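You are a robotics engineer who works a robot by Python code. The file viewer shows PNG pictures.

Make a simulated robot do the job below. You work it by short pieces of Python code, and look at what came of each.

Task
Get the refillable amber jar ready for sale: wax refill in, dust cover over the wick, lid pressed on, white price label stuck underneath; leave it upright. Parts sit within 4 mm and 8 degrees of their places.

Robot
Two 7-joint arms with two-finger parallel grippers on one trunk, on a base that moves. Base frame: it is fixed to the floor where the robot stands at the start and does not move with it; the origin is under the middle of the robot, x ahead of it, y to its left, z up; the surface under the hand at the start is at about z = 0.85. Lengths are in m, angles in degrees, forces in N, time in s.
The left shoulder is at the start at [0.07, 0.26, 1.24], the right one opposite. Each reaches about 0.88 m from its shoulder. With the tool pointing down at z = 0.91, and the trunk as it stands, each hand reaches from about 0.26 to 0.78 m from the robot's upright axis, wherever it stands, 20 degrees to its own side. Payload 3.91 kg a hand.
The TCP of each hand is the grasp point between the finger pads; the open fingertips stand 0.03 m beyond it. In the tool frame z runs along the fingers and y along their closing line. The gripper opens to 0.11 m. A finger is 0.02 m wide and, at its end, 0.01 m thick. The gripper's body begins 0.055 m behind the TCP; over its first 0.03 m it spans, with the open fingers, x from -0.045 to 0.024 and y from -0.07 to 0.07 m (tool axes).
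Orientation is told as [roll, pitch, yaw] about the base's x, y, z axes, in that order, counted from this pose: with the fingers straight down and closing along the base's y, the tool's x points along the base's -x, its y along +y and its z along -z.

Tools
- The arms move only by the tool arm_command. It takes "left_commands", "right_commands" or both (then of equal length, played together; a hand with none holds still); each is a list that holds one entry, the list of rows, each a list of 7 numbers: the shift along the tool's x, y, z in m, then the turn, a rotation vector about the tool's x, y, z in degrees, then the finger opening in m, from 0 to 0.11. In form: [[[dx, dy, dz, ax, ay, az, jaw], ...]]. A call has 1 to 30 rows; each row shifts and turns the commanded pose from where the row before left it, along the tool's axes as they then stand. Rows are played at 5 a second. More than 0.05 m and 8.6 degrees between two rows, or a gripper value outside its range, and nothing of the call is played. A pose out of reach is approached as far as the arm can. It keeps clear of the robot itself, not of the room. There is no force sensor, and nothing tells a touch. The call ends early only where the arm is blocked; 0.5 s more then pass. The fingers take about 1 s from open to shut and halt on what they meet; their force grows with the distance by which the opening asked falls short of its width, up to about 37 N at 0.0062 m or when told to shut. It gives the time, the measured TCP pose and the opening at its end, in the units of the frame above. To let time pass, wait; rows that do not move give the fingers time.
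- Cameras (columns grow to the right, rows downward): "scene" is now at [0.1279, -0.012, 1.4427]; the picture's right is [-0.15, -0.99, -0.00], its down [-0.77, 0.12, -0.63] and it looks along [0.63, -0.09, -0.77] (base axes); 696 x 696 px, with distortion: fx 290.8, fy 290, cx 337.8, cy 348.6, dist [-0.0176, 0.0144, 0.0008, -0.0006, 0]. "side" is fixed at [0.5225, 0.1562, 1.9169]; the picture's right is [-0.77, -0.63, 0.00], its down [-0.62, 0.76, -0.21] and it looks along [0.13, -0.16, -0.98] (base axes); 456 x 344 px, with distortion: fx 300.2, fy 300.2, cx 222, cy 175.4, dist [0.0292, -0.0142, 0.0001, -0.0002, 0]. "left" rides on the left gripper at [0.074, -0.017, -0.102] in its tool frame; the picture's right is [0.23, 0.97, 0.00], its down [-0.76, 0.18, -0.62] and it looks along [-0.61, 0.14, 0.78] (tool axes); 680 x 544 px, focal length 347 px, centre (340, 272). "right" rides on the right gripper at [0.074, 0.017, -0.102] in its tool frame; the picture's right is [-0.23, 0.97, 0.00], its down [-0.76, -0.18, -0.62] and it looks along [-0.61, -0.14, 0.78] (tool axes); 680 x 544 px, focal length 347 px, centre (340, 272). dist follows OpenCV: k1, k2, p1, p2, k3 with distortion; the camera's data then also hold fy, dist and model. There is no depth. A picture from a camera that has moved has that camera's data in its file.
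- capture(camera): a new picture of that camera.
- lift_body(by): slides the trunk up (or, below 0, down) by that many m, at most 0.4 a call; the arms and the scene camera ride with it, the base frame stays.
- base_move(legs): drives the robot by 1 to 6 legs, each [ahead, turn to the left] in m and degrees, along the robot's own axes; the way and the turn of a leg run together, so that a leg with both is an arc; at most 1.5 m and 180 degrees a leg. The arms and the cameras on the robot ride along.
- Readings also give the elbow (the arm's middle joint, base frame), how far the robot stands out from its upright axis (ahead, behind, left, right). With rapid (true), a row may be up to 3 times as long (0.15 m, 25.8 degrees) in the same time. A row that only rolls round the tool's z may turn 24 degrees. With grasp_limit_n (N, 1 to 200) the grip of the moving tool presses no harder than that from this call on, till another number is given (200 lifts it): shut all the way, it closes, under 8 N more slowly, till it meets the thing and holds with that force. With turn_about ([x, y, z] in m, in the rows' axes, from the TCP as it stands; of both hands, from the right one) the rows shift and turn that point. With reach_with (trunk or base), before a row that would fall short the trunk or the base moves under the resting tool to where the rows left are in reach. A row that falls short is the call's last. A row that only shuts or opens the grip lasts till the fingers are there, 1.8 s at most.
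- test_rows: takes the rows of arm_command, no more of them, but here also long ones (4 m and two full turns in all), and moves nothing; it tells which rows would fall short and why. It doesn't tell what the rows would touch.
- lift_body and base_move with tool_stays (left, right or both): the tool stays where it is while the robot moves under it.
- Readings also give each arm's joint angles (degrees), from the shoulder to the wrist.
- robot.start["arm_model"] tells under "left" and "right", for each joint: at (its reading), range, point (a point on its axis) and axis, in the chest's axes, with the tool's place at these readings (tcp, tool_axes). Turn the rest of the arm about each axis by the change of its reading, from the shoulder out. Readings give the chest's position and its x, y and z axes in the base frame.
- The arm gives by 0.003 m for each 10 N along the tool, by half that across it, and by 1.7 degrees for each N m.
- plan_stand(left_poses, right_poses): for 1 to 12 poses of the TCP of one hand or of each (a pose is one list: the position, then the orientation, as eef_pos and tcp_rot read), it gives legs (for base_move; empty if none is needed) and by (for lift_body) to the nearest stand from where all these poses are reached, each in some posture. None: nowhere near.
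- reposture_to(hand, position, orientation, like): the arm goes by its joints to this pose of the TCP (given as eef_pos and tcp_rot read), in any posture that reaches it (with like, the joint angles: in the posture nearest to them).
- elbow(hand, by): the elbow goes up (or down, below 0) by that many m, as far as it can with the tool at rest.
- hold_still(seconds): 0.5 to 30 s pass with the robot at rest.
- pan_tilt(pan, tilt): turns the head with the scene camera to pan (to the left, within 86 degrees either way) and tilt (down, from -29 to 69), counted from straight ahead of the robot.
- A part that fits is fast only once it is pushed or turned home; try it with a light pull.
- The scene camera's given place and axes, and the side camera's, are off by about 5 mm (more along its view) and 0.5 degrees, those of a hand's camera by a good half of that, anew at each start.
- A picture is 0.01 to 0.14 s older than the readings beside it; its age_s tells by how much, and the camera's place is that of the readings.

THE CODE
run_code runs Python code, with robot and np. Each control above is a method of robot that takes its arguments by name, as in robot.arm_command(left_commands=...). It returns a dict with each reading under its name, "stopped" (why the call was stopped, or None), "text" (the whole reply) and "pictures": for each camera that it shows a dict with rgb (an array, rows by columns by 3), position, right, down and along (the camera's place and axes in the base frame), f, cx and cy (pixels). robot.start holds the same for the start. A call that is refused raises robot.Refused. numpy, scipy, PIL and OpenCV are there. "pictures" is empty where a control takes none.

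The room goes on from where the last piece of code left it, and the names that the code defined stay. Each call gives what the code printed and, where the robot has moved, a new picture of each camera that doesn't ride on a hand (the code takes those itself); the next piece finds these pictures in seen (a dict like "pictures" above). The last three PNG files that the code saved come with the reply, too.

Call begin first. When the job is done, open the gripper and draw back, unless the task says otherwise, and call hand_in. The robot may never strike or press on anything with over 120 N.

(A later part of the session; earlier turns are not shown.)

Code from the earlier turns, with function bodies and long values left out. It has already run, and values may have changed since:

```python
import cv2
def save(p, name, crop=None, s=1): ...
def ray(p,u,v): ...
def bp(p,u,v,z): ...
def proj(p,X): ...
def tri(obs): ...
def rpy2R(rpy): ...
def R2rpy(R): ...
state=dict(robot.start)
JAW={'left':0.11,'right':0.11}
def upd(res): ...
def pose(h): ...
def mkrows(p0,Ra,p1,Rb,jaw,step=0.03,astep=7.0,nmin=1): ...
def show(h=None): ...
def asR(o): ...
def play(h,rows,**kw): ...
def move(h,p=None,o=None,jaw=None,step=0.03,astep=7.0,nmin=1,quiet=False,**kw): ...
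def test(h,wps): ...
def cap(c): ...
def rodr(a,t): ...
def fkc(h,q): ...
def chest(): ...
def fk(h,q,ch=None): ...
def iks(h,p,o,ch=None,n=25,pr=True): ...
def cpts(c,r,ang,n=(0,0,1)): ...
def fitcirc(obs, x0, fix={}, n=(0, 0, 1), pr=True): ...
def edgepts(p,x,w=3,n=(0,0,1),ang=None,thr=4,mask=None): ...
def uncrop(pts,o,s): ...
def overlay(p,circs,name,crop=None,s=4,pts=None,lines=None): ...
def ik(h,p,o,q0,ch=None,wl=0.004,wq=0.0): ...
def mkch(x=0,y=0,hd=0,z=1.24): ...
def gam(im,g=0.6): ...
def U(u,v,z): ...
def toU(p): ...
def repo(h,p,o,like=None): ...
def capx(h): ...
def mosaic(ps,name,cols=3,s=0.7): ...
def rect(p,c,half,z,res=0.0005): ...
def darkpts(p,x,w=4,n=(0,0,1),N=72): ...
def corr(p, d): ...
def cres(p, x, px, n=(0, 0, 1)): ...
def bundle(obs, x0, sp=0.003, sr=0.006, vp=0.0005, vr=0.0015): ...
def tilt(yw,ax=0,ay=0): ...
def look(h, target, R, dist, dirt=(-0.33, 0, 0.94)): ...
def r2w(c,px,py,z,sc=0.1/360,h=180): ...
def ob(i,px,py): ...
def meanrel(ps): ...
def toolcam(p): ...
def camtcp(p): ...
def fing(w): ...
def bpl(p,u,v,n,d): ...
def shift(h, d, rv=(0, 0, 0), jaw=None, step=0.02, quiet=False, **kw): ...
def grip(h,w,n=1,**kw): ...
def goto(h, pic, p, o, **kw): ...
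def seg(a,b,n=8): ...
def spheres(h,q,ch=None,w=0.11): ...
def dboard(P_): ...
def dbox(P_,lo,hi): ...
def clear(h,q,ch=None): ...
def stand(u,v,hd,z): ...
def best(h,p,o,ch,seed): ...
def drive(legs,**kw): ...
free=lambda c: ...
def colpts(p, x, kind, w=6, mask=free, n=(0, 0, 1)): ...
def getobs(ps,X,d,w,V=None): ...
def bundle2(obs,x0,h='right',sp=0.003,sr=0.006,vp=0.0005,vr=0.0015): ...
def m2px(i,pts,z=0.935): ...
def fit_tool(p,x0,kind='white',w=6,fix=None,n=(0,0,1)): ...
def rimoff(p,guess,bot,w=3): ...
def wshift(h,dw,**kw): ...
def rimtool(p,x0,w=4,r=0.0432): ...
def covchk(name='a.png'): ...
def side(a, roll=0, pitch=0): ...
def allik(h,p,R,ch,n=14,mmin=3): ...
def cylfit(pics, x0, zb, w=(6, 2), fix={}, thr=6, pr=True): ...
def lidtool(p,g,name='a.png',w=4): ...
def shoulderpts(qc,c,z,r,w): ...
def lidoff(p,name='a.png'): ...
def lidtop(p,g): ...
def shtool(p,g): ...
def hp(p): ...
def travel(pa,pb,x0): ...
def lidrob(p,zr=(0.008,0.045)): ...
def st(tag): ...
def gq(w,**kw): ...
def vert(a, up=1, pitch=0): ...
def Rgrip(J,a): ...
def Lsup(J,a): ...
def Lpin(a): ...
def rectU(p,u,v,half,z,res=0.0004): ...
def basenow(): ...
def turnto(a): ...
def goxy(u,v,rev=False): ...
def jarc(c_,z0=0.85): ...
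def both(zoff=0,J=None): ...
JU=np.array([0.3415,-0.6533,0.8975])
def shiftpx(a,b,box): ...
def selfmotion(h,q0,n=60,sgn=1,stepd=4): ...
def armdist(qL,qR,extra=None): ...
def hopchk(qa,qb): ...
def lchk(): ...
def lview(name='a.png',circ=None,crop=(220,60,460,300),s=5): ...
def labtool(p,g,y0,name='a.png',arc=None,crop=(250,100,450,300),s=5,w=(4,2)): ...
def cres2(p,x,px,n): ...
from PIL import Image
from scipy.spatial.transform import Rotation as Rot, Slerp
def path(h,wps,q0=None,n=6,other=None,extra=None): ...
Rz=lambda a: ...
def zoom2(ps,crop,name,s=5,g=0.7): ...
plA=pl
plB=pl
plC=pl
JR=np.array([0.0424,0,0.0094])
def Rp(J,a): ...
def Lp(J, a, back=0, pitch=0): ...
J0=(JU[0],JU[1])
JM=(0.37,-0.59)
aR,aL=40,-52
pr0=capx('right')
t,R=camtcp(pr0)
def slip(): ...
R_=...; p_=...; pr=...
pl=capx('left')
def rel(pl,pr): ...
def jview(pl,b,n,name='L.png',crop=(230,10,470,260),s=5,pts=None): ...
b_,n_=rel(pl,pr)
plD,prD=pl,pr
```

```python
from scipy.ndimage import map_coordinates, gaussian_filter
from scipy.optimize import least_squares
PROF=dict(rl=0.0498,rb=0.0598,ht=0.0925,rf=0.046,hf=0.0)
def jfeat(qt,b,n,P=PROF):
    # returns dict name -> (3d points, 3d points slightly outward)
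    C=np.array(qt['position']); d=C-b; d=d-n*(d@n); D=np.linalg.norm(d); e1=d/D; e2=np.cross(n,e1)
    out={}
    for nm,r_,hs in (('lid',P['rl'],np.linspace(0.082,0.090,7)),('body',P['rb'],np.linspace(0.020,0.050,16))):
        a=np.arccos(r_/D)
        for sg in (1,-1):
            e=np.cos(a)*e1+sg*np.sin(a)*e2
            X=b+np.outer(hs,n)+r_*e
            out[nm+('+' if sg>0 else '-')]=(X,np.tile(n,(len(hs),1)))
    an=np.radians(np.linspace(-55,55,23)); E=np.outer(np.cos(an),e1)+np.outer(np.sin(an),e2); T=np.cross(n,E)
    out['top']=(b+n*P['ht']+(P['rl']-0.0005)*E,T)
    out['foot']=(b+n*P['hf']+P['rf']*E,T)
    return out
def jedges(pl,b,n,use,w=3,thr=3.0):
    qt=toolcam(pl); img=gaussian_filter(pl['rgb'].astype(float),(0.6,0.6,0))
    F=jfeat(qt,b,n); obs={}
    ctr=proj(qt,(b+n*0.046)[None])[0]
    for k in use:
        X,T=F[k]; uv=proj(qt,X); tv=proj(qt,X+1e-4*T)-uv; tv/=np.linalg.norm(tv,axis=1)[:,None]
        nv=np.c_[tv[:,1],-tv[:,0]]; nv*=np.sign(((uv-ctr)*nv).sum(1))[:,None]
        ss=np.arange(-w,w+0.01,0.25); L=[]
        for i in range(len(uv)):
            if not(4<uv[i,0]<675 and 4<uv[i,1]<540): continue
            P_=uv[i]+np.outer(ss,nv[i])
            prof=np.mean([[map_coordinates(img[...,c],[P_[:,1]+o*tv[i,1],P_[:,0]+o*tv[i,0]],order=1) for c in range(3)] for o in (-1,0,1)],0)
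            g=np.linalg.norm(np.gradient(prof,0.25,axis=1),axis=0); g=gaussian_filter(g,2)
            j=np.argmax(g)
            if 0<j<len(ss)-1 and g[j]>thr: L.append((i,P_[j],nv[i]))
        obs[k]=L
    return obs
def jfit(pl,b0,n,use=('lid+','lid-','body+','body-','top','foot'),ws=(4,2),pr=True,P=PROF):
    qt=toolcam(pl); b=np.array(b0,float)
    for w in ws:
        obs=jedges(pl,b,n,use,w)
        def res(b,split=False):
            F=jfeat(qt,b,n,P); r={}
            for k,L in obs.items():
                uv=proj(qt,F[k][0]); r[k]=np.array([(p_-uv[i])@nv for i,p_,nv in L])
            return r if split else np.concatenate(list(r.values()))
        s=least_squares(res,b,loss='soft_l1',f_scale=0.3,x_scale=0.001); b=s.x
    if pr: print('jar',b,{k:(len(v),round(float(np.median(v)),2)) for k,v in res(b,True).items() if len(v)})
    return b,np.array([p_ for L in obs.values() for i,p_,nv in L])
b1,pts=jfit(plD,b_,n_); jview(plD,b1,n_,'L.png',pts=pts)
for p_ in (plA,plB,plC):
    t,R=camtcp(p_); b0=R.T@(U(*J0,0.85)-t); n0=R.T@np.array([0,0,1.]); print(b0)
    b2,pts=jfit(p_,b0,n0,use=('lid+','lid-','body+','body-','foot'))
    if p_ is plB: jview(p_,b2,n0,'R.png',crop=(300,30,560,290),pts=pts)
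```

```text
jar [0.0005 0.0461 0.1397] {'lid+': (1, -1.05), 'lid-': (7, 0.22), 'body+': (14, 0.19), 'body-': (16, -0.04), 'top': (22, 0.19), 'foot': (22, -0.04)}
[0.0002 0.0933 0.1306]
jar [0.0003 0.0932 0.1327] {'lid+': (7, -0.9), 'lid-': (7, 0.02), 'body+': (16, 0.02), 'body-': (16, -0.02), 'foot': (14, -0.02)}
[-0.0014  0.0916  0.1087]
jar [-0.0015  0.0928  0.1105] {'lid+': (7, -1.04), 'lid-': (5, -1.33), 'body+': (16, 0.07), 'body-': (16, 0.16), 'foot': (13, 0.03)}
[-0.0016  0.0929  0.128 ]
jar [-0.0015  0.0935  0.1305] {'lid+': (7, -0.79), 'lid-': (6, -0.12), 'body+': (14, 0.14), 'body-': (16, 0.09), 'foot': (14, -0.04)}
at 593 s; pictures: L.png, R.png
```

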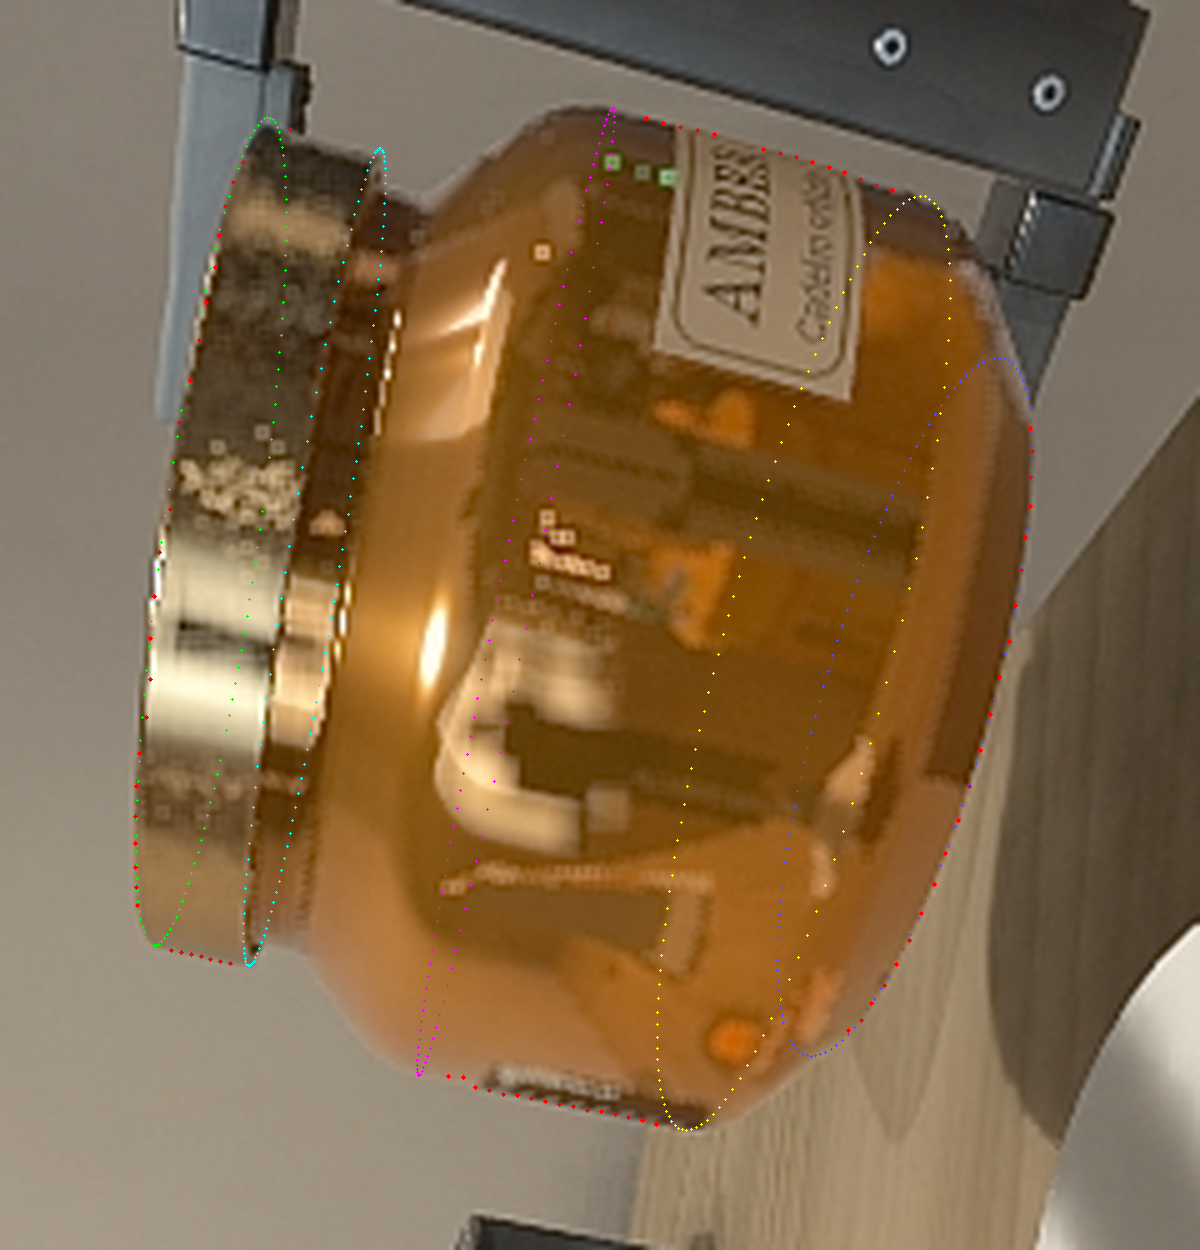

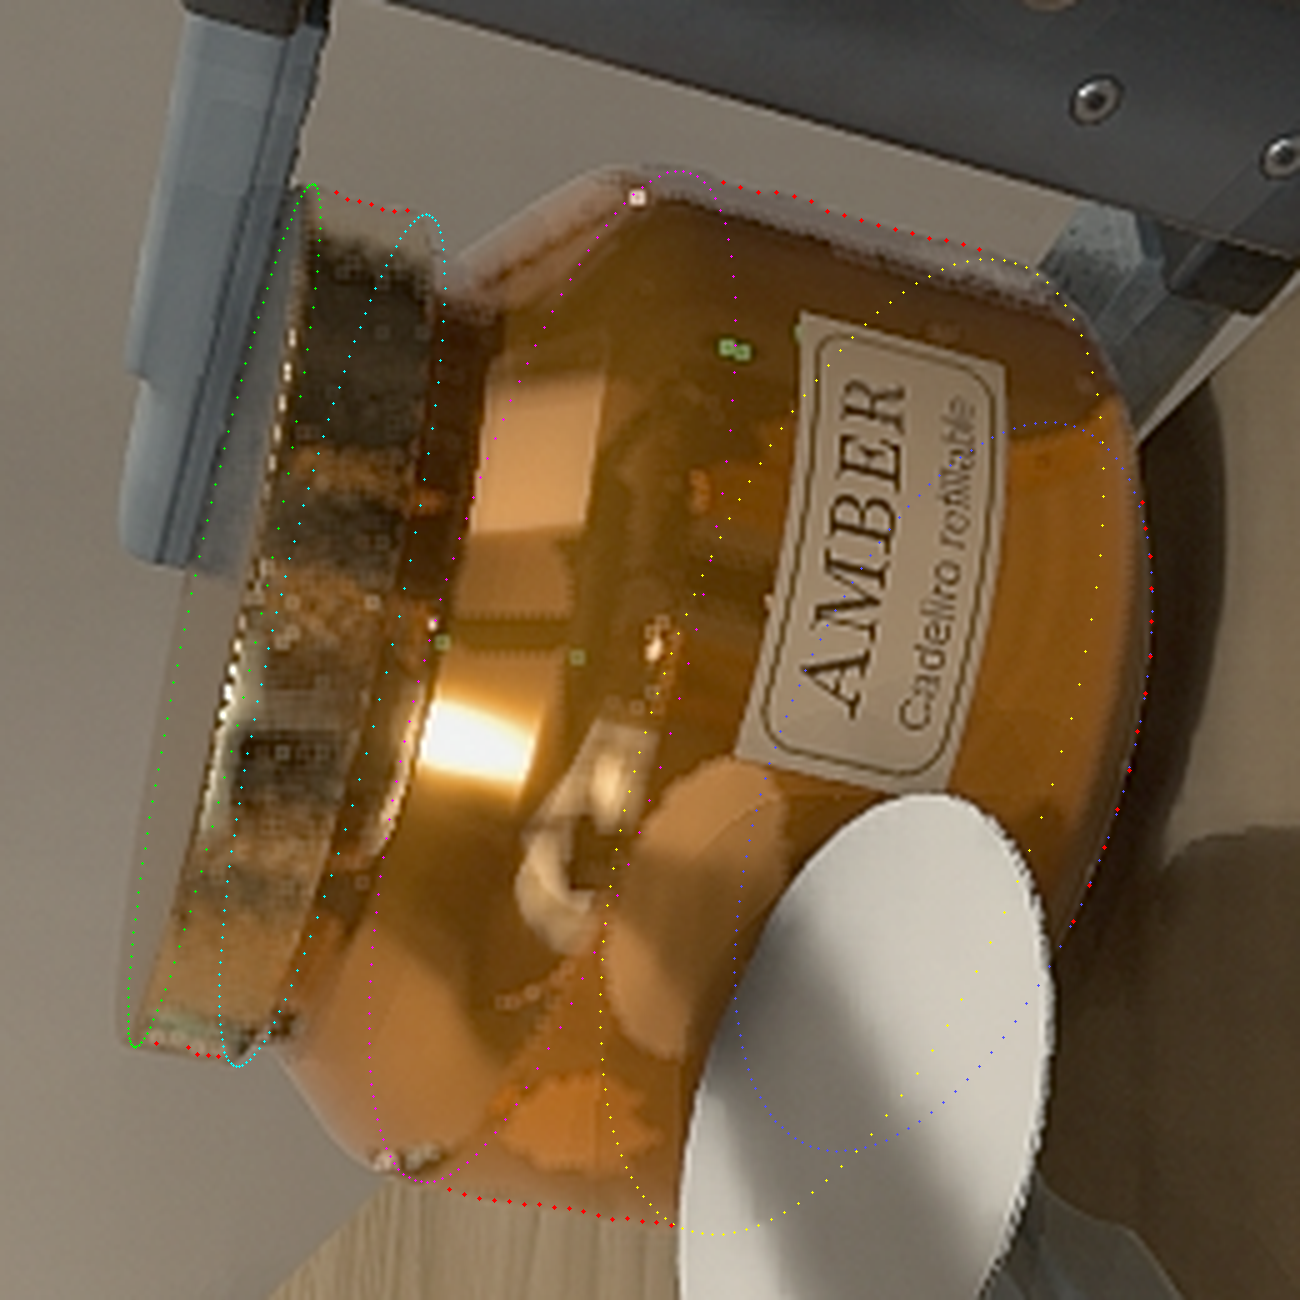

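```python
LOG=[]
def look(use=('lid+','lid-','body+','body-','top','foot'),view=True,crop=(150,10,560,380),s=3):
    global pl,pr,bJ,nJ
    pl=capx('left'); pr=capx('right')
    b0,nJ=rel(pl,pr); print('pred',b0,nJ, 'slip',shiftpx(prD,pr,(90,20,270,250))[0])
    bJ,pts=jfit(pl,b0+OFF,nJ,use=use)
    LOG.append((pl,pr,b0,bJ.copy(),nJ))
    if view: jview(pl,bJ,nJ,'L.png',crop=crop,s=s,pts=pts)
OFF=np.array([0,-0.0005,0.001])
shift('left',[0,0,0.025],step=0.003); look()
shift('left',[bJ[0]-0.0005,bJ[1]-0.046,bJ[2]-0.085],step=0.003); look()
```

```text
left [ 0.4202 -0.4009  0.9481] [-90.2, 0.2, 53.6] w 0.1094 q [1.1, 36.9, -48.9, 98.2, 3.3, 19.5, 115.4] elb [0.0152, -0.1572, 1.0723]
pred [-0.001   0.0468  0.1128] [ 0.0012 -1.      0.004 ] slip [0.36 0.22]
jar [-0.0006  0.0459  0.1144] {'lid+': (2, -1.19), 'lid-': (7, -0.13), 'body+': (14, 0.04), 'body-': (14, 0.1), 'top': (23, 0.05), 'foot': (22, -0.0)}
left [ 0.4453 -0.4167  0.9477] [-90.2, 0.2, 53.4] w 0.1094 q [4.0, 33.6, -49.4, 96.0, 1.9, 17.7, 115.1] elb [0.0342, -0.1748, 1.0637]
pred [0.0021 0.0456 0.0831] [ 0.0028 -1.      0.0021] slip [0.32 0.07]
jar [0.0013 0.0464 0.0853] {'lid-': (7, 0.12), 'body+': (16, 0.12), 'body-': (16, -0.24), 'top': (21, 0.2), 'foot': (22, 0.06)}
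at 602 s; pictures: scene, side, L.png
```

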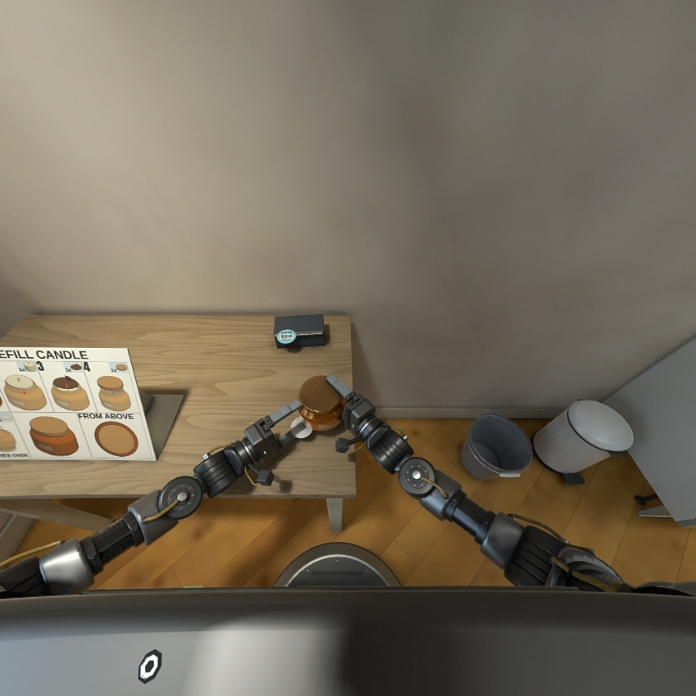

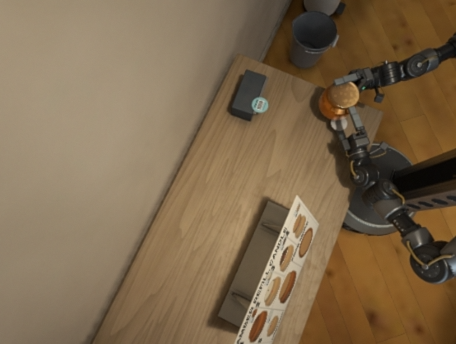

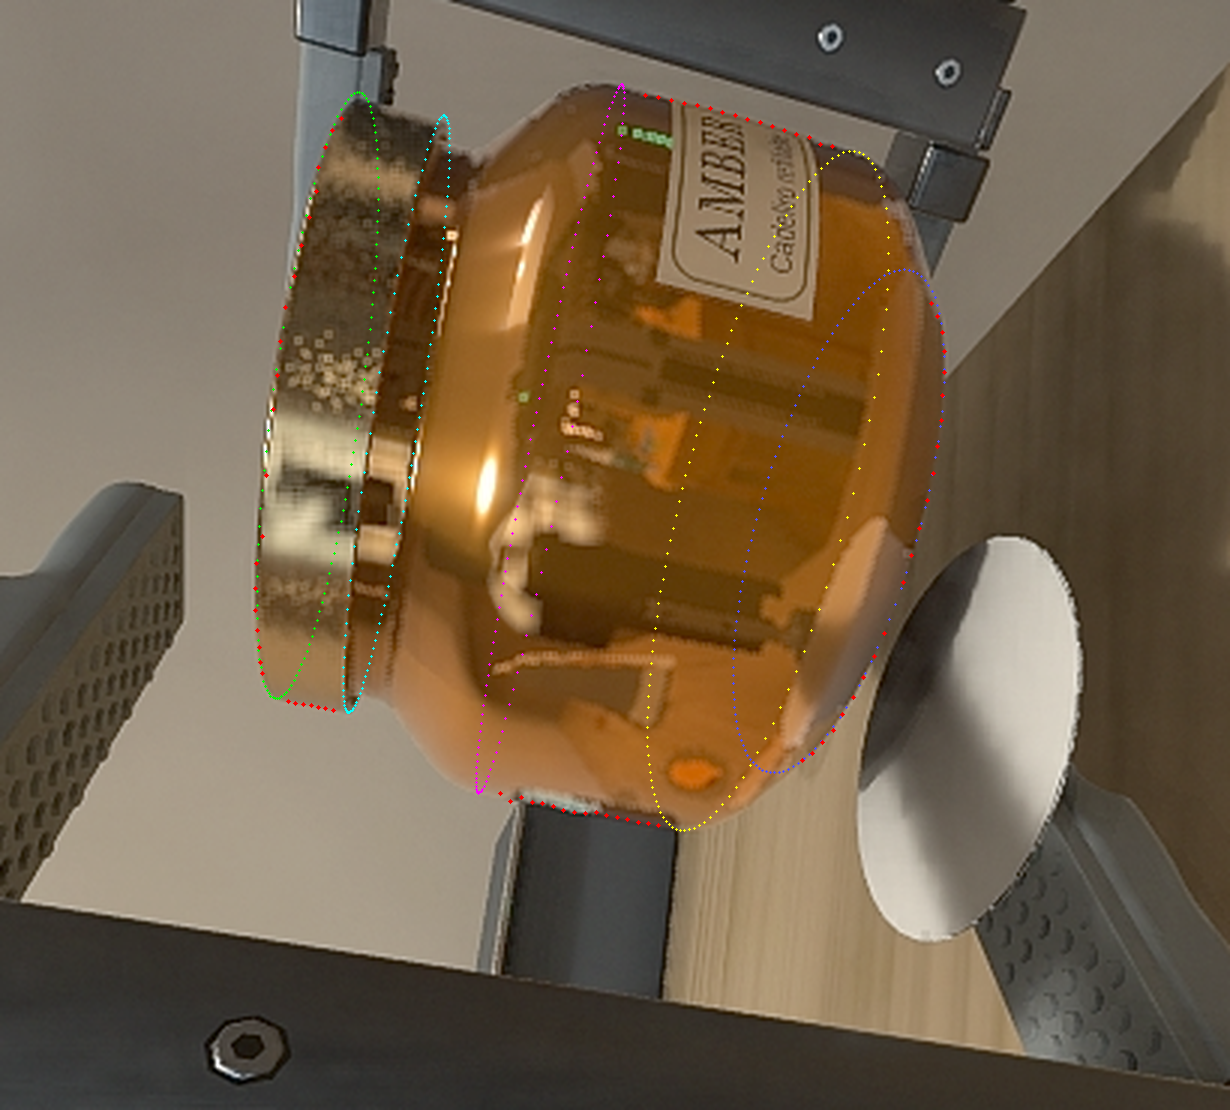

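```python
Lc=np.array([0.0005,0.0542,0.0221])
def tiltabout(h,P,rv,nr=8):
    rv=np.array(rv,float)/nr; Rv=Rot.from_rotvec(rv,degrees=True).as_matrix(); d=P-Rv@P
    r=play(h,[[*map(float,d),*map(float,rv),JAW[h]]]*nr); return r
x_=labtool(pl,(0.0005,0.022),0.0542,name='R.png',crop=(380,130,560,360),s=3)
r=tiltabout('left',Lc,(5,0,0)); print(r['stopped'],state['left_eef_pos'],state['left_tcp_rot']); lchk()
look()
x_=labtool(pl,(0.0005,0.022),0.0542,name='R.png',crop=(380,130,560,360),s=3)
def off():
    d=bJ-Lc; h=d@nJ; o=d-nJ*h
    print('  lateral (axis - label)',np.round(o*1000,1),' base above label centre %.1f mm'%(h*1000),' tilt %.1f'%np.degrees(np.arccos(-nJ[1])))
    return o,h
off()
```

```text
label tool [0.0006 0.0542 0.022  0.029 ] 0.46 88
None [0.4413, -0.4139, 0.9456] [-95.0, 0.3, 53.5]
    {'board': 0.152, 'wall': 0.483, 'table': 0.003} arm/jar 0.109 elbU [-0.02 -0.18  1.06]
pred [-0.0009  0.0505  0.0863] [ 0.0059 -0.9962  0.0873] slip [0.2  0.01]
jar [0.0003 0.0513 0.0862] {'lid+': (2, -1.76), 'lid-': (7, 0.06), 'body+': (15, 0.35), 'body-': (9, 0.06), 'top': (23, 0.04), 'foot': (22, 0.02)}
label tool [0.0006 0.0542 0.022  0.029 ] 0.44 88
  lateral (axis - label) [-0.2  5.6 63.4]  base above label centre 8.5 mm  tilt 5.0
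at 607 s; pictures: scene, side, L.png, R.png
```

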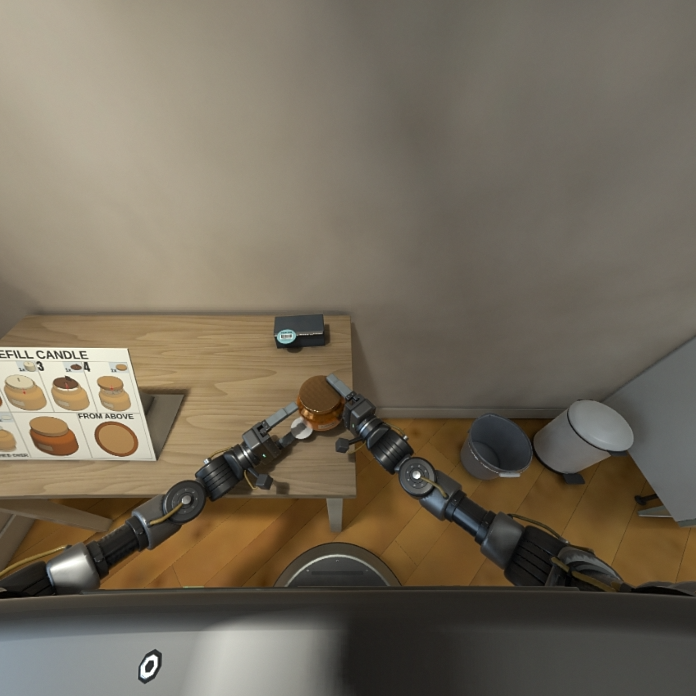

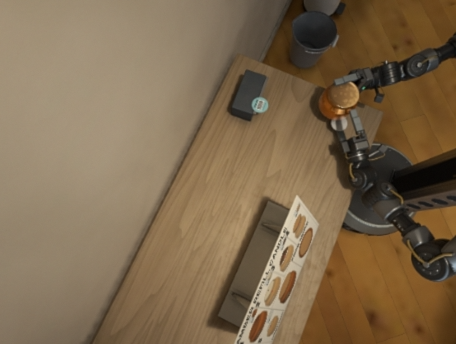

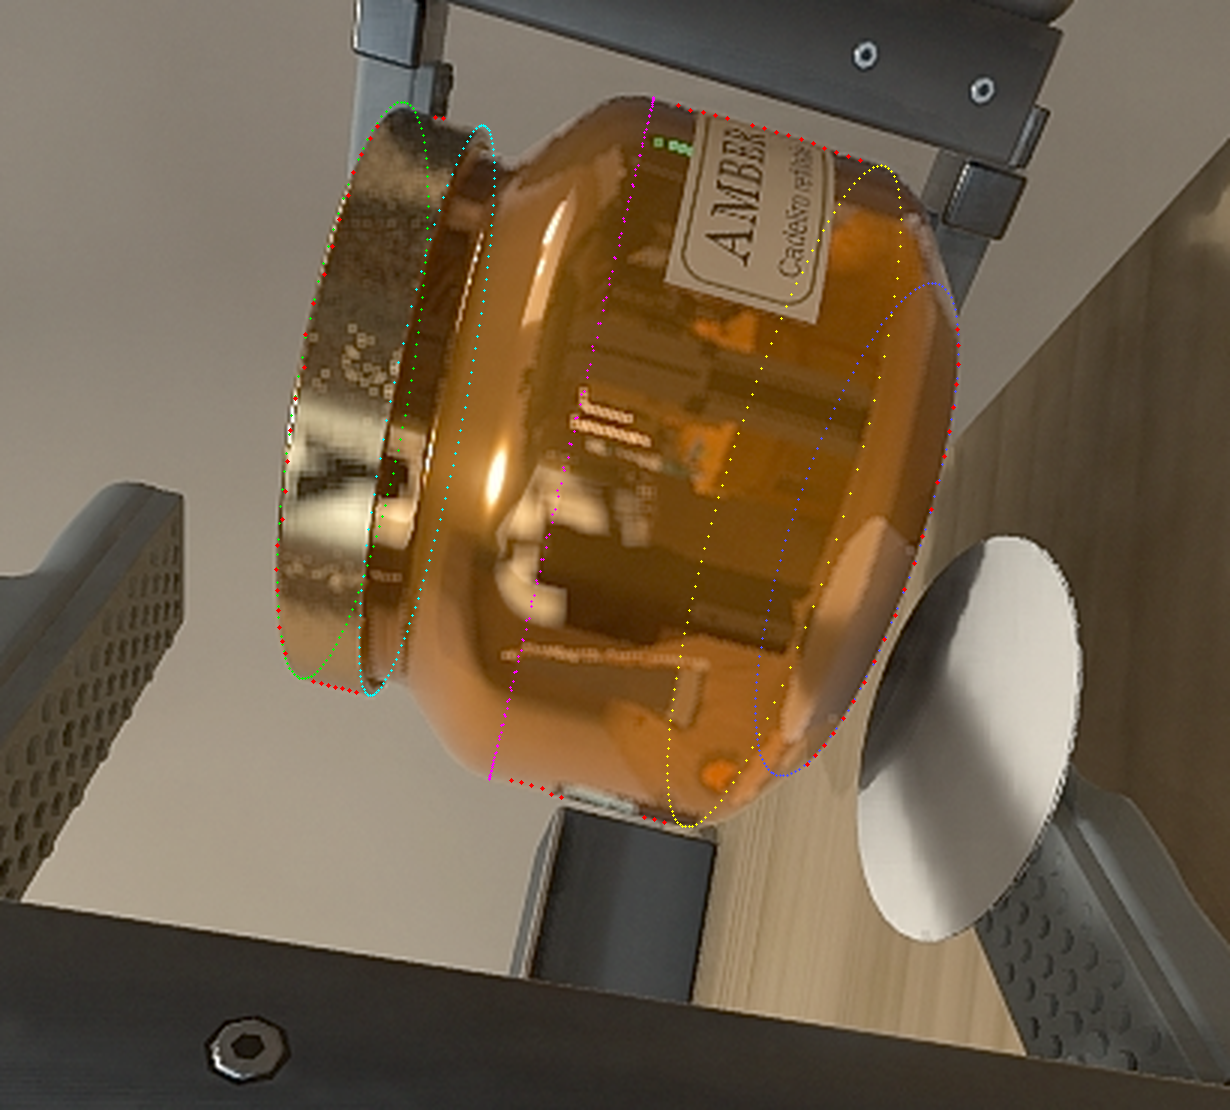

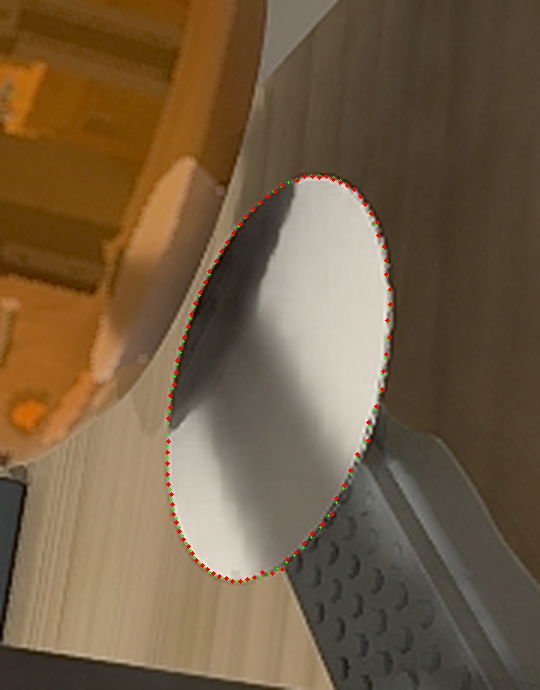

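```python
o,h=off()
shift('left',o*0.5+nJ*(h-0.0073),step=0.003); look(crop=(120,10,560,380)); o,h=off()
shift('left',o*0.65+nJ*(h-0.0073),step=0.003); look(crop=(120,10,600,420),s=2.6); o,h=off()
lchk()
```

```text
lateral (axis - label) [-0.2  5.6 63.4]  base above label centre 8.5 mm  tilt 5.0
left [ 0.4669 -0.4334  0.9468] [-95.0, 0.3, 53.5] w 0.1094 q [5.9, 28.7, -49.3, 89.9, 2.2, 23.4, 114.0] elb [0.0559, -0.1912, 1.0476]
pred [-0.0007  0.0493  0.0546] [ 0.0031 -0.9963  0.0857] slip [ 0.01 -0.09]
jar [-0.0004  0.0496  0.0558] {'lid+': (4, 0.3), 'lid-': (7, -0.31), 'body+': (5, -0.56), 'body-': (12, 0.45), 'top': (23, 0.08), 'foot': (2, 0.66)}
  lateral (axis - label) [-0.9  2.8 33. ]  base above label centre 7.4 mm  tilt 4.9
left [ 0.4837 -0.4463  0.9477] [-95.0, 0.3, 53.5] w 0.1094 q [8.5, 26.8, -51.3, 88.0, 3.1, 22.3, 114.6] elb [0.0713, -0.2041, 1.0461]
pred [0.0007 0.0493 0.0311] [ 0.0048 -0.9963  0.0861] slip [-0.03 -0.06]
jar [0.0008 0.049  0.0336] {'lid+': (1, -1.18), 'lid-': (7, -0.41), 'body+': (16, 0.05), 'top': (23, 0.22), 'foot': (22, 0.0)}
  lateral (axis - label) [ 0.2  0.9 11. ]  base above label centre 6.2 mm  tilt 4.9
    {'board': 0.162, 'wall': 0.45, 'table': 0.005} arm/jar 0.061 elbU [ 0.01 -0.22  1.05]
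at 617 s; pictures: scene, side, L.png
```

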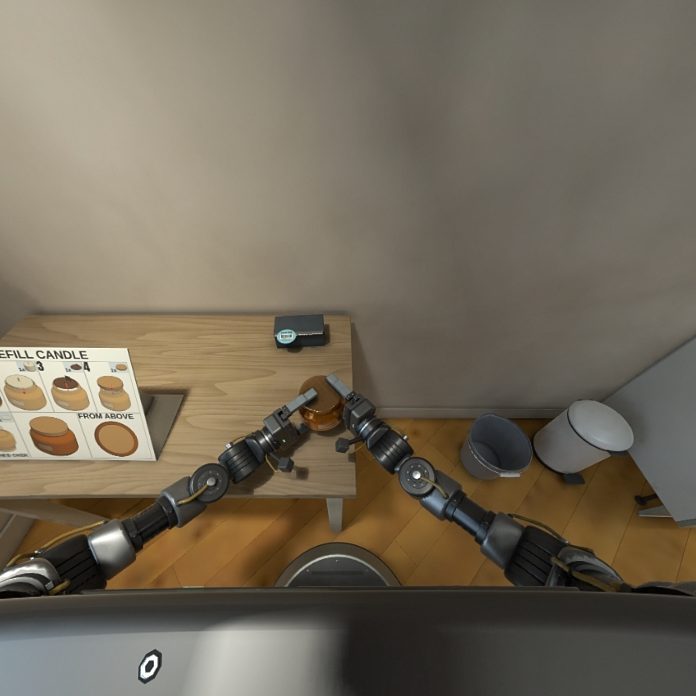

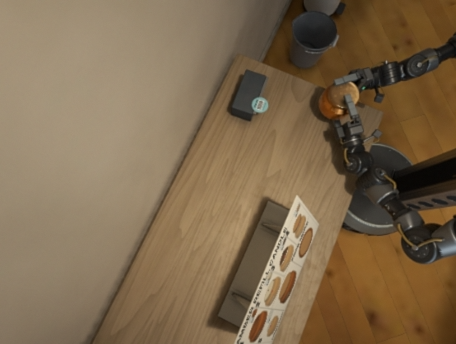

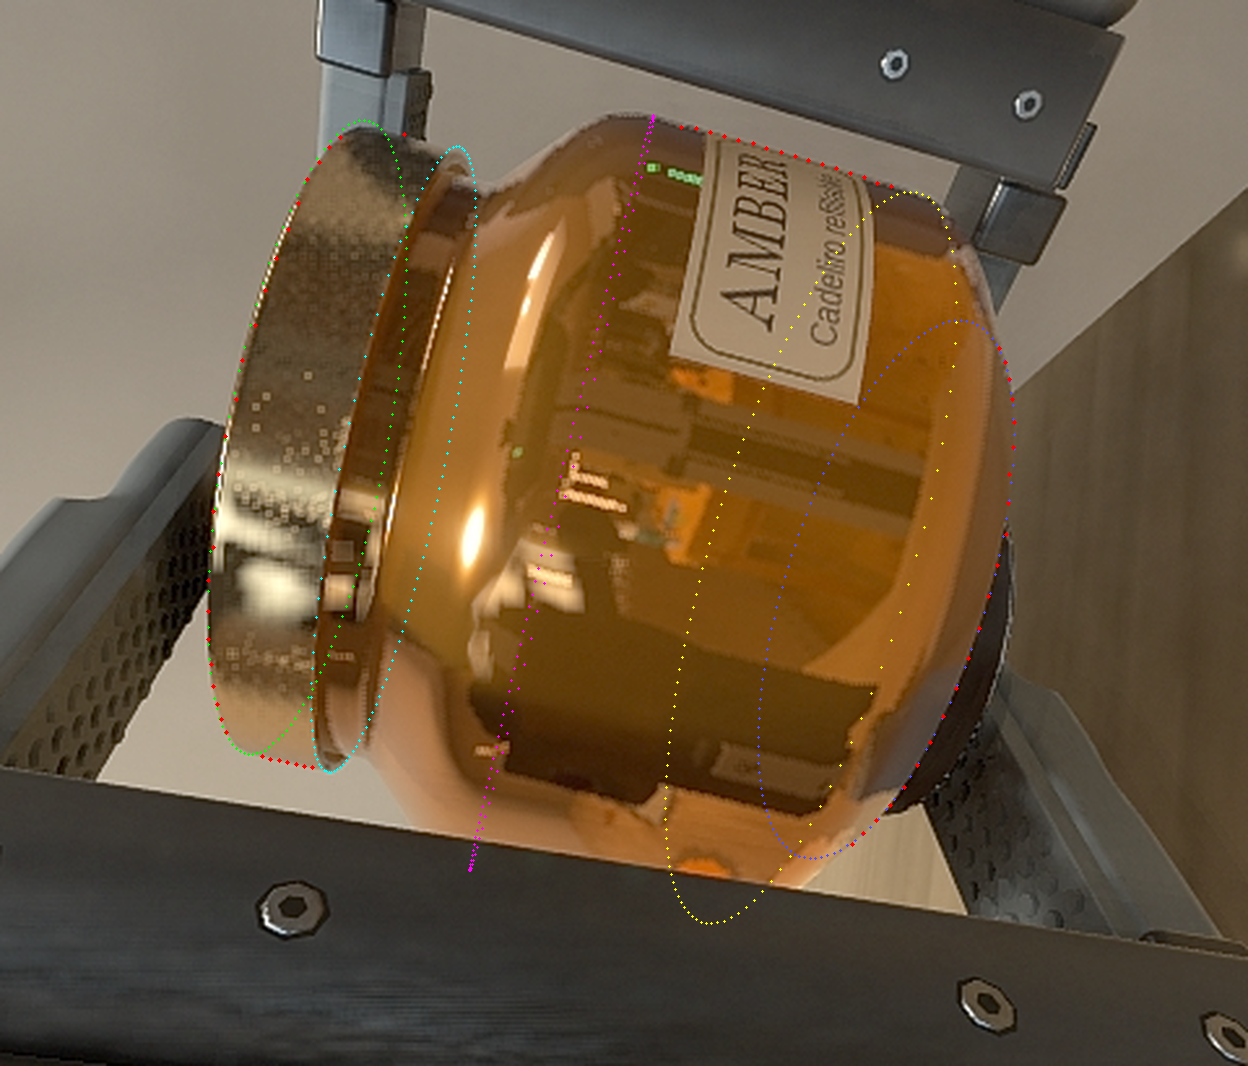

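```python
views=[(plD,b1,n_)]+[(l[0],l[3],l[4]) for l in LOG]
uses=[('lid+','lid-','body+','body-','top','foot')]*len(views)
OB=[jedges(v[0],v[1],v[2],u_,2) for v,u_ in zip(views,uses)]
QT=[toolcam(v[0]) for v in views]
def unpack(x):
    P=dict(PROF); P.update(rl=x[0],ht=x[1],rf=x[2]); return P
def bres(x,split=False):
    P=unpack(x); out=[]
    for i,(v,ob,qt) in enumerate(zip(views,OB,QT)):
        b=x[5+3*i:8+3*i]; n=v[2]+[x[3],0,x[4]]; n=n/np.linalg.norm(n); F=jfeat(qt,b,n,P); r={}
        for k,L in ob.items():
            uv=proj(qt,F[k][0]); r[k]=np.array([(p_-uv[j])@nv for j,p_,nv in L])
        out.append(r)
    if split: return out
    return np.concatenate([np.concatenate(list(r.values())) for r in out]+[[(x[2]-0.046)/0.002*0.3]])
x0=np.r_[0.0498,0.0925,0.046,0,0,np.concatenate([v[1] for v in views])]
s=least_squares(bres,x0,loss='soft_l1',f_scale=0.3,x_scale=0.001)
print(np.round(s.x[:5],5))
for i,r_ in enumerate(bres(s.x,True)):
    print(s.x[5+3*i:8+3*i], views[i][1], (LOG[i-1][2] if i else b_), {k:(len(v),round(float(np.median(v)),2)) for k,v in r_.items() if len(v)})
qt=toolcam(pl); qt['rgb']=(255*(pl['rgb']/255.)**0.5).astype('uint8')
overlay(qt,[np.r_[Lc,0.029,0,1,0]],'R.png',crop=(420,170,540,350),s=6)
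```

```text
[ 0.0498  0.0924  0.0463  0.0016 -0.0014]
[0.0004 0.0459 0.1397] [0.0005 0.0461 0.1397] [0.0008 0.047  0.1394] {'lid+': (1, -1.08), 'lid-': (7, 0.33), 'body+': (14, 0.12), 'body-': (16, -0.16), 'top': (22, 0.19), 'foot': (22, 0.02)}
[-0.0006  0.0457  0.1144] [-0.0006  0.0459  0.1144] [-0.001   0.0468  0.1128] {'lid+': (1, -1.37), 'lid-': (7, 0.08), 'body+': (14, 0.09), 'body-': (14, -0.04), 'top': (23, 0.12), 'foot': (22, 0.02)}
[0.0013 0.0462 0.0853] [0.0013 0.0464 0.0853] [0.0021 0.0456 0.0831] {'lid-': (7, 0.32), 'body+': (16, 0.19), 'body-': (16, -0.29), 'top': (23, 0.1), 'foot': (21, -0.01)}
[0.0003 0.0511 0.0863] [0.0003 0.0513 0.0862] [-0.0009  0.0505  0.0863] {'lid+': (1, -1.63), 'lid-': (7, 0.13), 'body+': (15, 0.17), 'body-': (14, -0.48), 'top': (23, 0.06), 'foot': (22, 0.01)}
[-0.0004  0.0495  0.0558] [-0.0004  0.0496  0.0558] [-0.0007  0.0493  0.0546] {'lid+': (4, 0.1), 'lid-': (7, -0.19), 'body+': (9, -0.27), 'body-': (12, 0.45), 'top': (23, -0.03), 'foot': (2, 0.49)}
[0.0007 0.0488 0.0337] [0.0008 0.049  0.0336] [0.0007 0.0493 0.0311] {'lid+': (1, -1.3), 'lid-': (7, -0.15), 'body+': (16, 0.2), 'top': (23, 0.18), 'foot': (22, -0.0)}
at 617 s; pictures: R.png
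```

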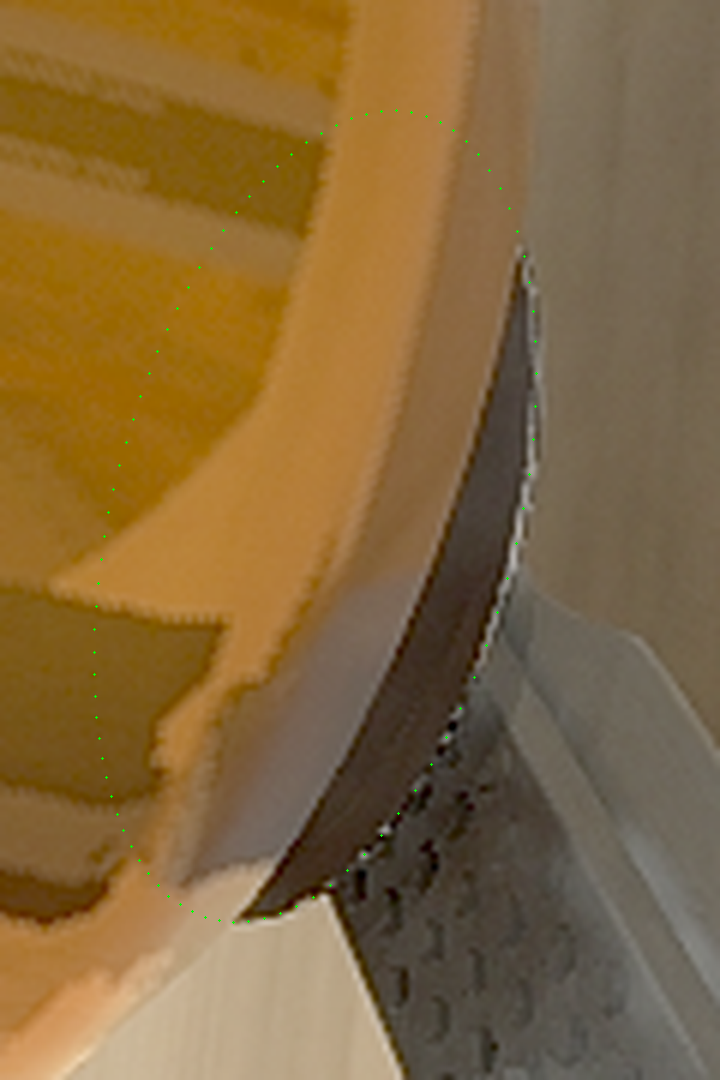

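```python
PROF.update(ht=0.0924,rf=0.0463); OFF=np.array([0,0,0.0015])
USE=('lid-','body+','top','foot')
o,h=off()
shift('left',o*0.85+nJ*(h-0.006),step=0.002); look(use=USE,crop=(120,10,600,420),s=2.6); o,h=off()
for it in range(3):
    if np.linalg.norm(o)<0.0007: break
    shift('left',o*0.8+nJ*(h-0.0055)*0.7,step=0.002); look(use=USE,crop=(120,10,600,420),s=2.6); o,h=off()
```

```text
lateral (axis - label) [ 0.2  0.9 11. ]  base above label centre 6.2 mm  tilt 4.9
left [ 0.4922 -0.4514  0.948 ] [-95.0, 0.3, 53.5] w 0.1094 q [9.4, 25.7, -51.4, 87.0, 2.7, 22.0, 114.5] elb [0.0813, -0.2058, 1.0433]
pred [0.001  0.0487 0.0216] [ 0.0044 -0.9962  0.0874] slip [-0.22  0.09]
jar [0.0011 0.0485 0.0238] {'lid-': (6, 0.93), 'body+': (16, 0.42), 'top': (19, -0.08), 'foot': (20, -0.12)}
  lateral (axis - label) [0.6 0.1 1.2]  base above label centre 5.8 mm  tilt 5.0
left [ 0.4924 -0.4513  0.948 ] [-95.0, 0.3, 53.5] w 0.1094 q [9.4, 25.6, -51.4, 86.9, 2.8, 22.0, 114.4] elb [0.0789, -0.2099, 1.0432]
pred [-0.001   0.0482  0.0221] [ 0.005  -0.9962  0.0869] slip [-0.28  0.04]
jar [0.0003 0.0479 0.0236] {'lid-': (5, -0.64), 'body+': (16, 0.09), 'top': (23, 0.16), 'foot': (20, -0.0)}
  lateral (axis - label) [-0.2  0.1  0.9]  base above label centre 6.4 mm  tilt 5.0
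left [ 0.4928 -0.4531  0.9489] [-95.0, 0.3, 53.5] w 0.1094 q [9.5, 25.5, -51.3, 87.0, 2.7, 21.8, 114.4] elb [0.0798, -0.2109, 1.0434]
pred [0.0005 0.0483 0.0214] [ 0.006  -0.9962  0.0868] slip [-0.58  0.03]
jar [0.0007 0.0488 0.0233] {'lid-': (6, -0.51), 'body+': (16, 0.06), 'top': (19, 0.19), 'foot': (3, 0.18)}
  lateral (axis - label) [0.2 0.1 0.7]  base above label centre 5.4 mm  tilt 5.0
left [ 0.4928 -0.453   0.9489] [-95.0, 0.3, 53.5] w 0.1094 q [9.5, 25.5, -51.3, 87.0, 2.7, 21.8, 114.4] elb [0.0798, -0.2109, 1.0434]
pred [0.0005 0.0483 0.0215] [ 0.006  -0.9962  0.0866] slip [-0.6  -0.01]
jar [0.0007 0.0487 0.0235] {'lid-': (7, -0.27), 'body+': (16, 0.01), 'top': (19, 0.03), 'foot': (7, -0.06)}
  lateral (axis - label) [0.2 0.1 0.9]  base above label centre 5.6 mm  tilt 5.0
at 629 s; pictures: scene, side, L.png
```

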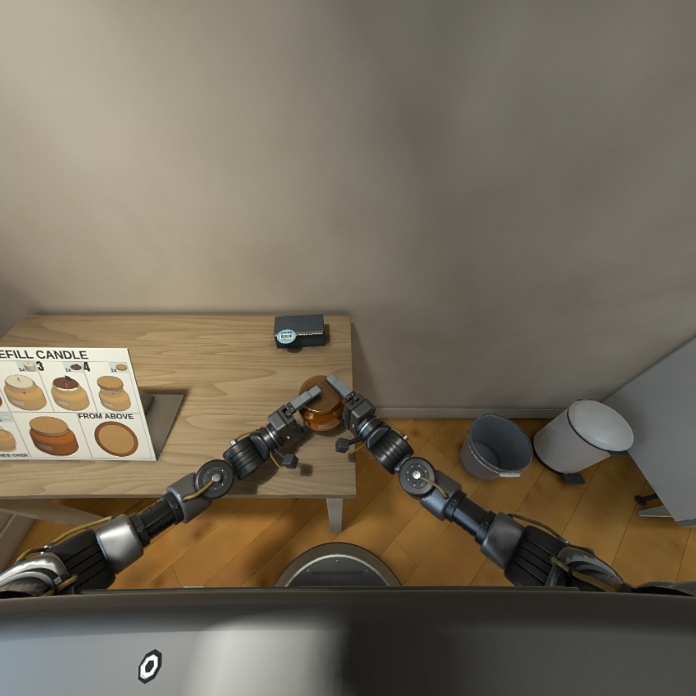

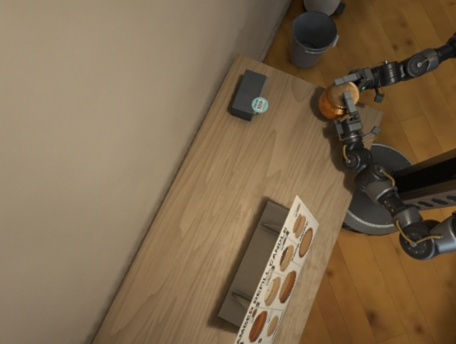

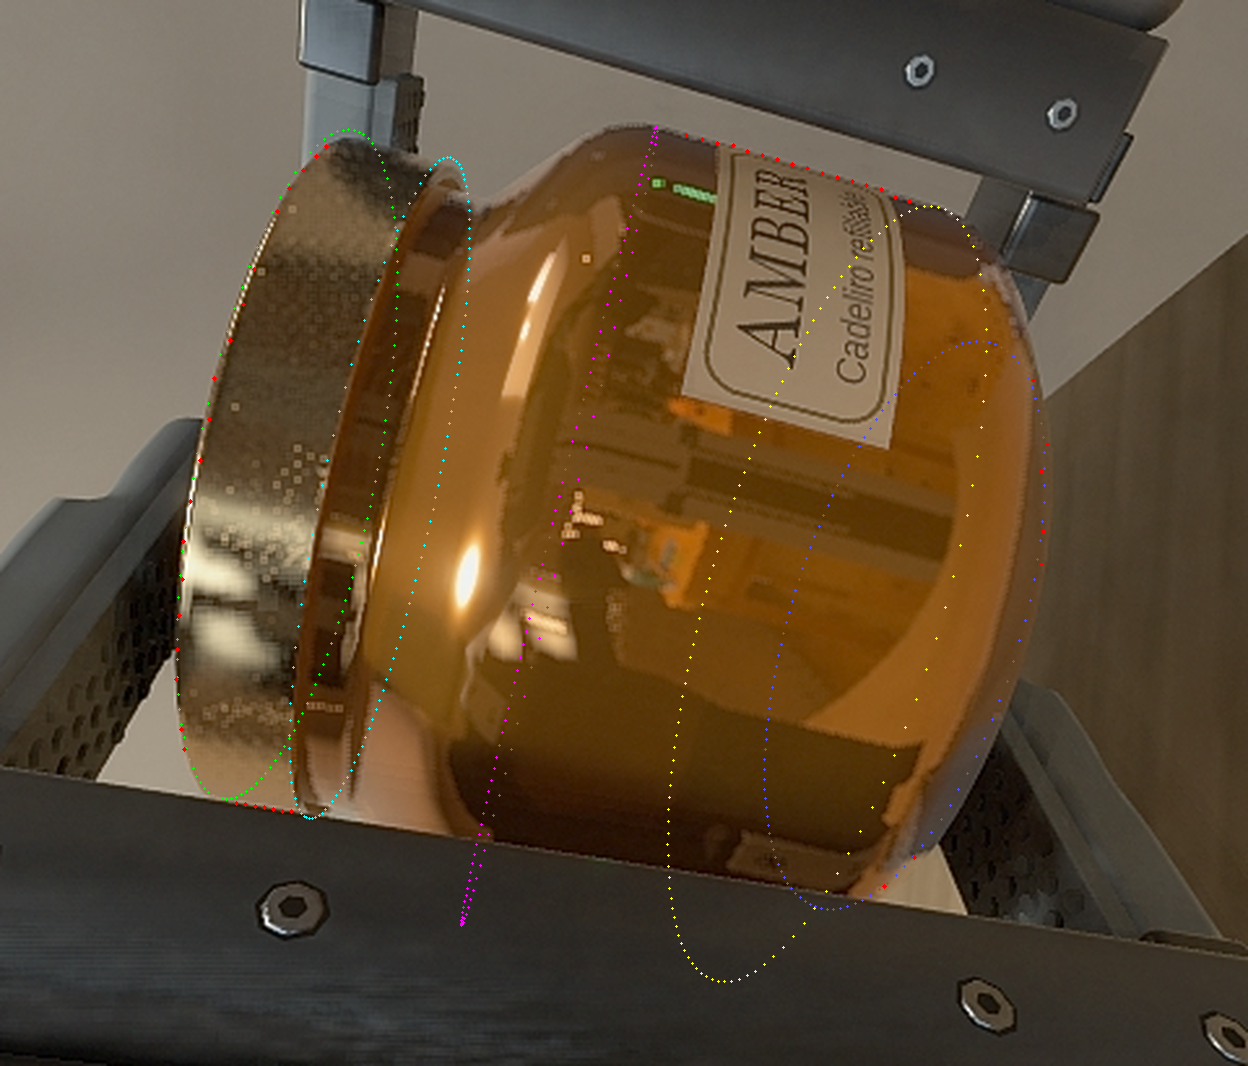

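```python
USE=('lid-','body+','top')
def hands():
    tl,Rl=camtcp(pl); tr,Rr=camtcp(pr)
    print('   zL %.1f zR %.1f'%(tl[2]*1000,tr[2]*1000),'rollL %.2f pitchR %.2f'%(R2rpy(Rl)[0],R2rpy(Rr)[1]),state['left_gripper_width'],state['right_gripper_width'])
look(use=USE,view=False); o,h=off(); hands()
cmd=0
for it in range(4):
    c_=o-np.array([0,0,0.0006]); c_=c_-nJ*(c_@nJ)
    shift('left',c_*0.5+nJ*0.002,step=0.001,quiet=True); cmd+=2
    print('raised',cmd); look(use=USE,crop=(120,10,600,420),s=2.6); o,h=off(); hands()
```

```text
pred [0.0005 0.0483 0.0215] [ 0.006  -0.9962  0.0868] slip [-0.99 -0.2 ]
jar [0.0007 0.0487 0.0234] {'lid-': (6, -0.23), 'body+': (16, 0.09), 'top': (17, -0.02)}
  lateral (axis - label) [0.2 0.1 0.8]  base above label centre 5.6 mm  tilt 5.0
   zL 948.1 zR 948.5 rollL -94.98 pitchR -0.01 0.1094 0.0932
raised 2
pred [-0.0004  0.0507  0.0185] [ 0.0052 -0.9963  0.0858] slip [-1.08 -0.38]
jar [0.0006 0.0515 0.0199] {'body+': (16, 0.12), 'top': (23, 0.1)}
  lateral (axis - label) [ 0.1 -0.2 -2.5]  base above label centre 2.4 mm  tilt 5.0
   zL 950.7 zR 948.5 rollL -94.94 pitchR -0.01 0.1094 0.0931
raised 4
pred [0.0001 0.0537 0.0212] [ 0.004  -0.9963  0.0866] slip [-1.08 -0.45]
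jar [0.0009 0.0533 0.0234] {'lid-': (7, -0.36), 'body+': (16, 0.08), 'top': (23, 0.12)}
  lateral (axis - label) [0.4 0.1 1.2]  base above label centre 1.0 mm  tilt 4.9
   zL 953.4 zR 948.5 rollL -94.98 pitchR -0.01 0.1094 0.0932
raised 6
pred [0.0005 0.0546 0.0198] [ 0.0043 -0.9963  0.0857] slip [-1.13 -0.52]
jar [0.0007 0.0554 0.021 ] {'body+': (14, -0.09), 'top': (22, -0.01)}
  lateral (axis - label) [ 0.3 -0.1 -1. ]  base above label centre -1.3 mm  tilt 4.9
   zL 954.5 zR 948.6 rollL -94.92 pitchR 0.00 0.1094 0.0932
raised 8
pred [0.0002 0.0553 0.0209] [ 0.0058 -0.9964  0.0837] slip [-1.11 -0.59]
jar [0.0006 0.0562 0.0211] {'body+': (14, 0.02), 'top': (22, -0.01)}
  lateral (axis - label) [ 0.1 -0.1 -0.9]  base above label centre -2.1 mm  tilt 4.9
   zL 956.0 zR 949.3 rollL -94.73 pitchR 0.07 0.1101 0.0931
at 644 s; pictures: scene, side, L.png
```

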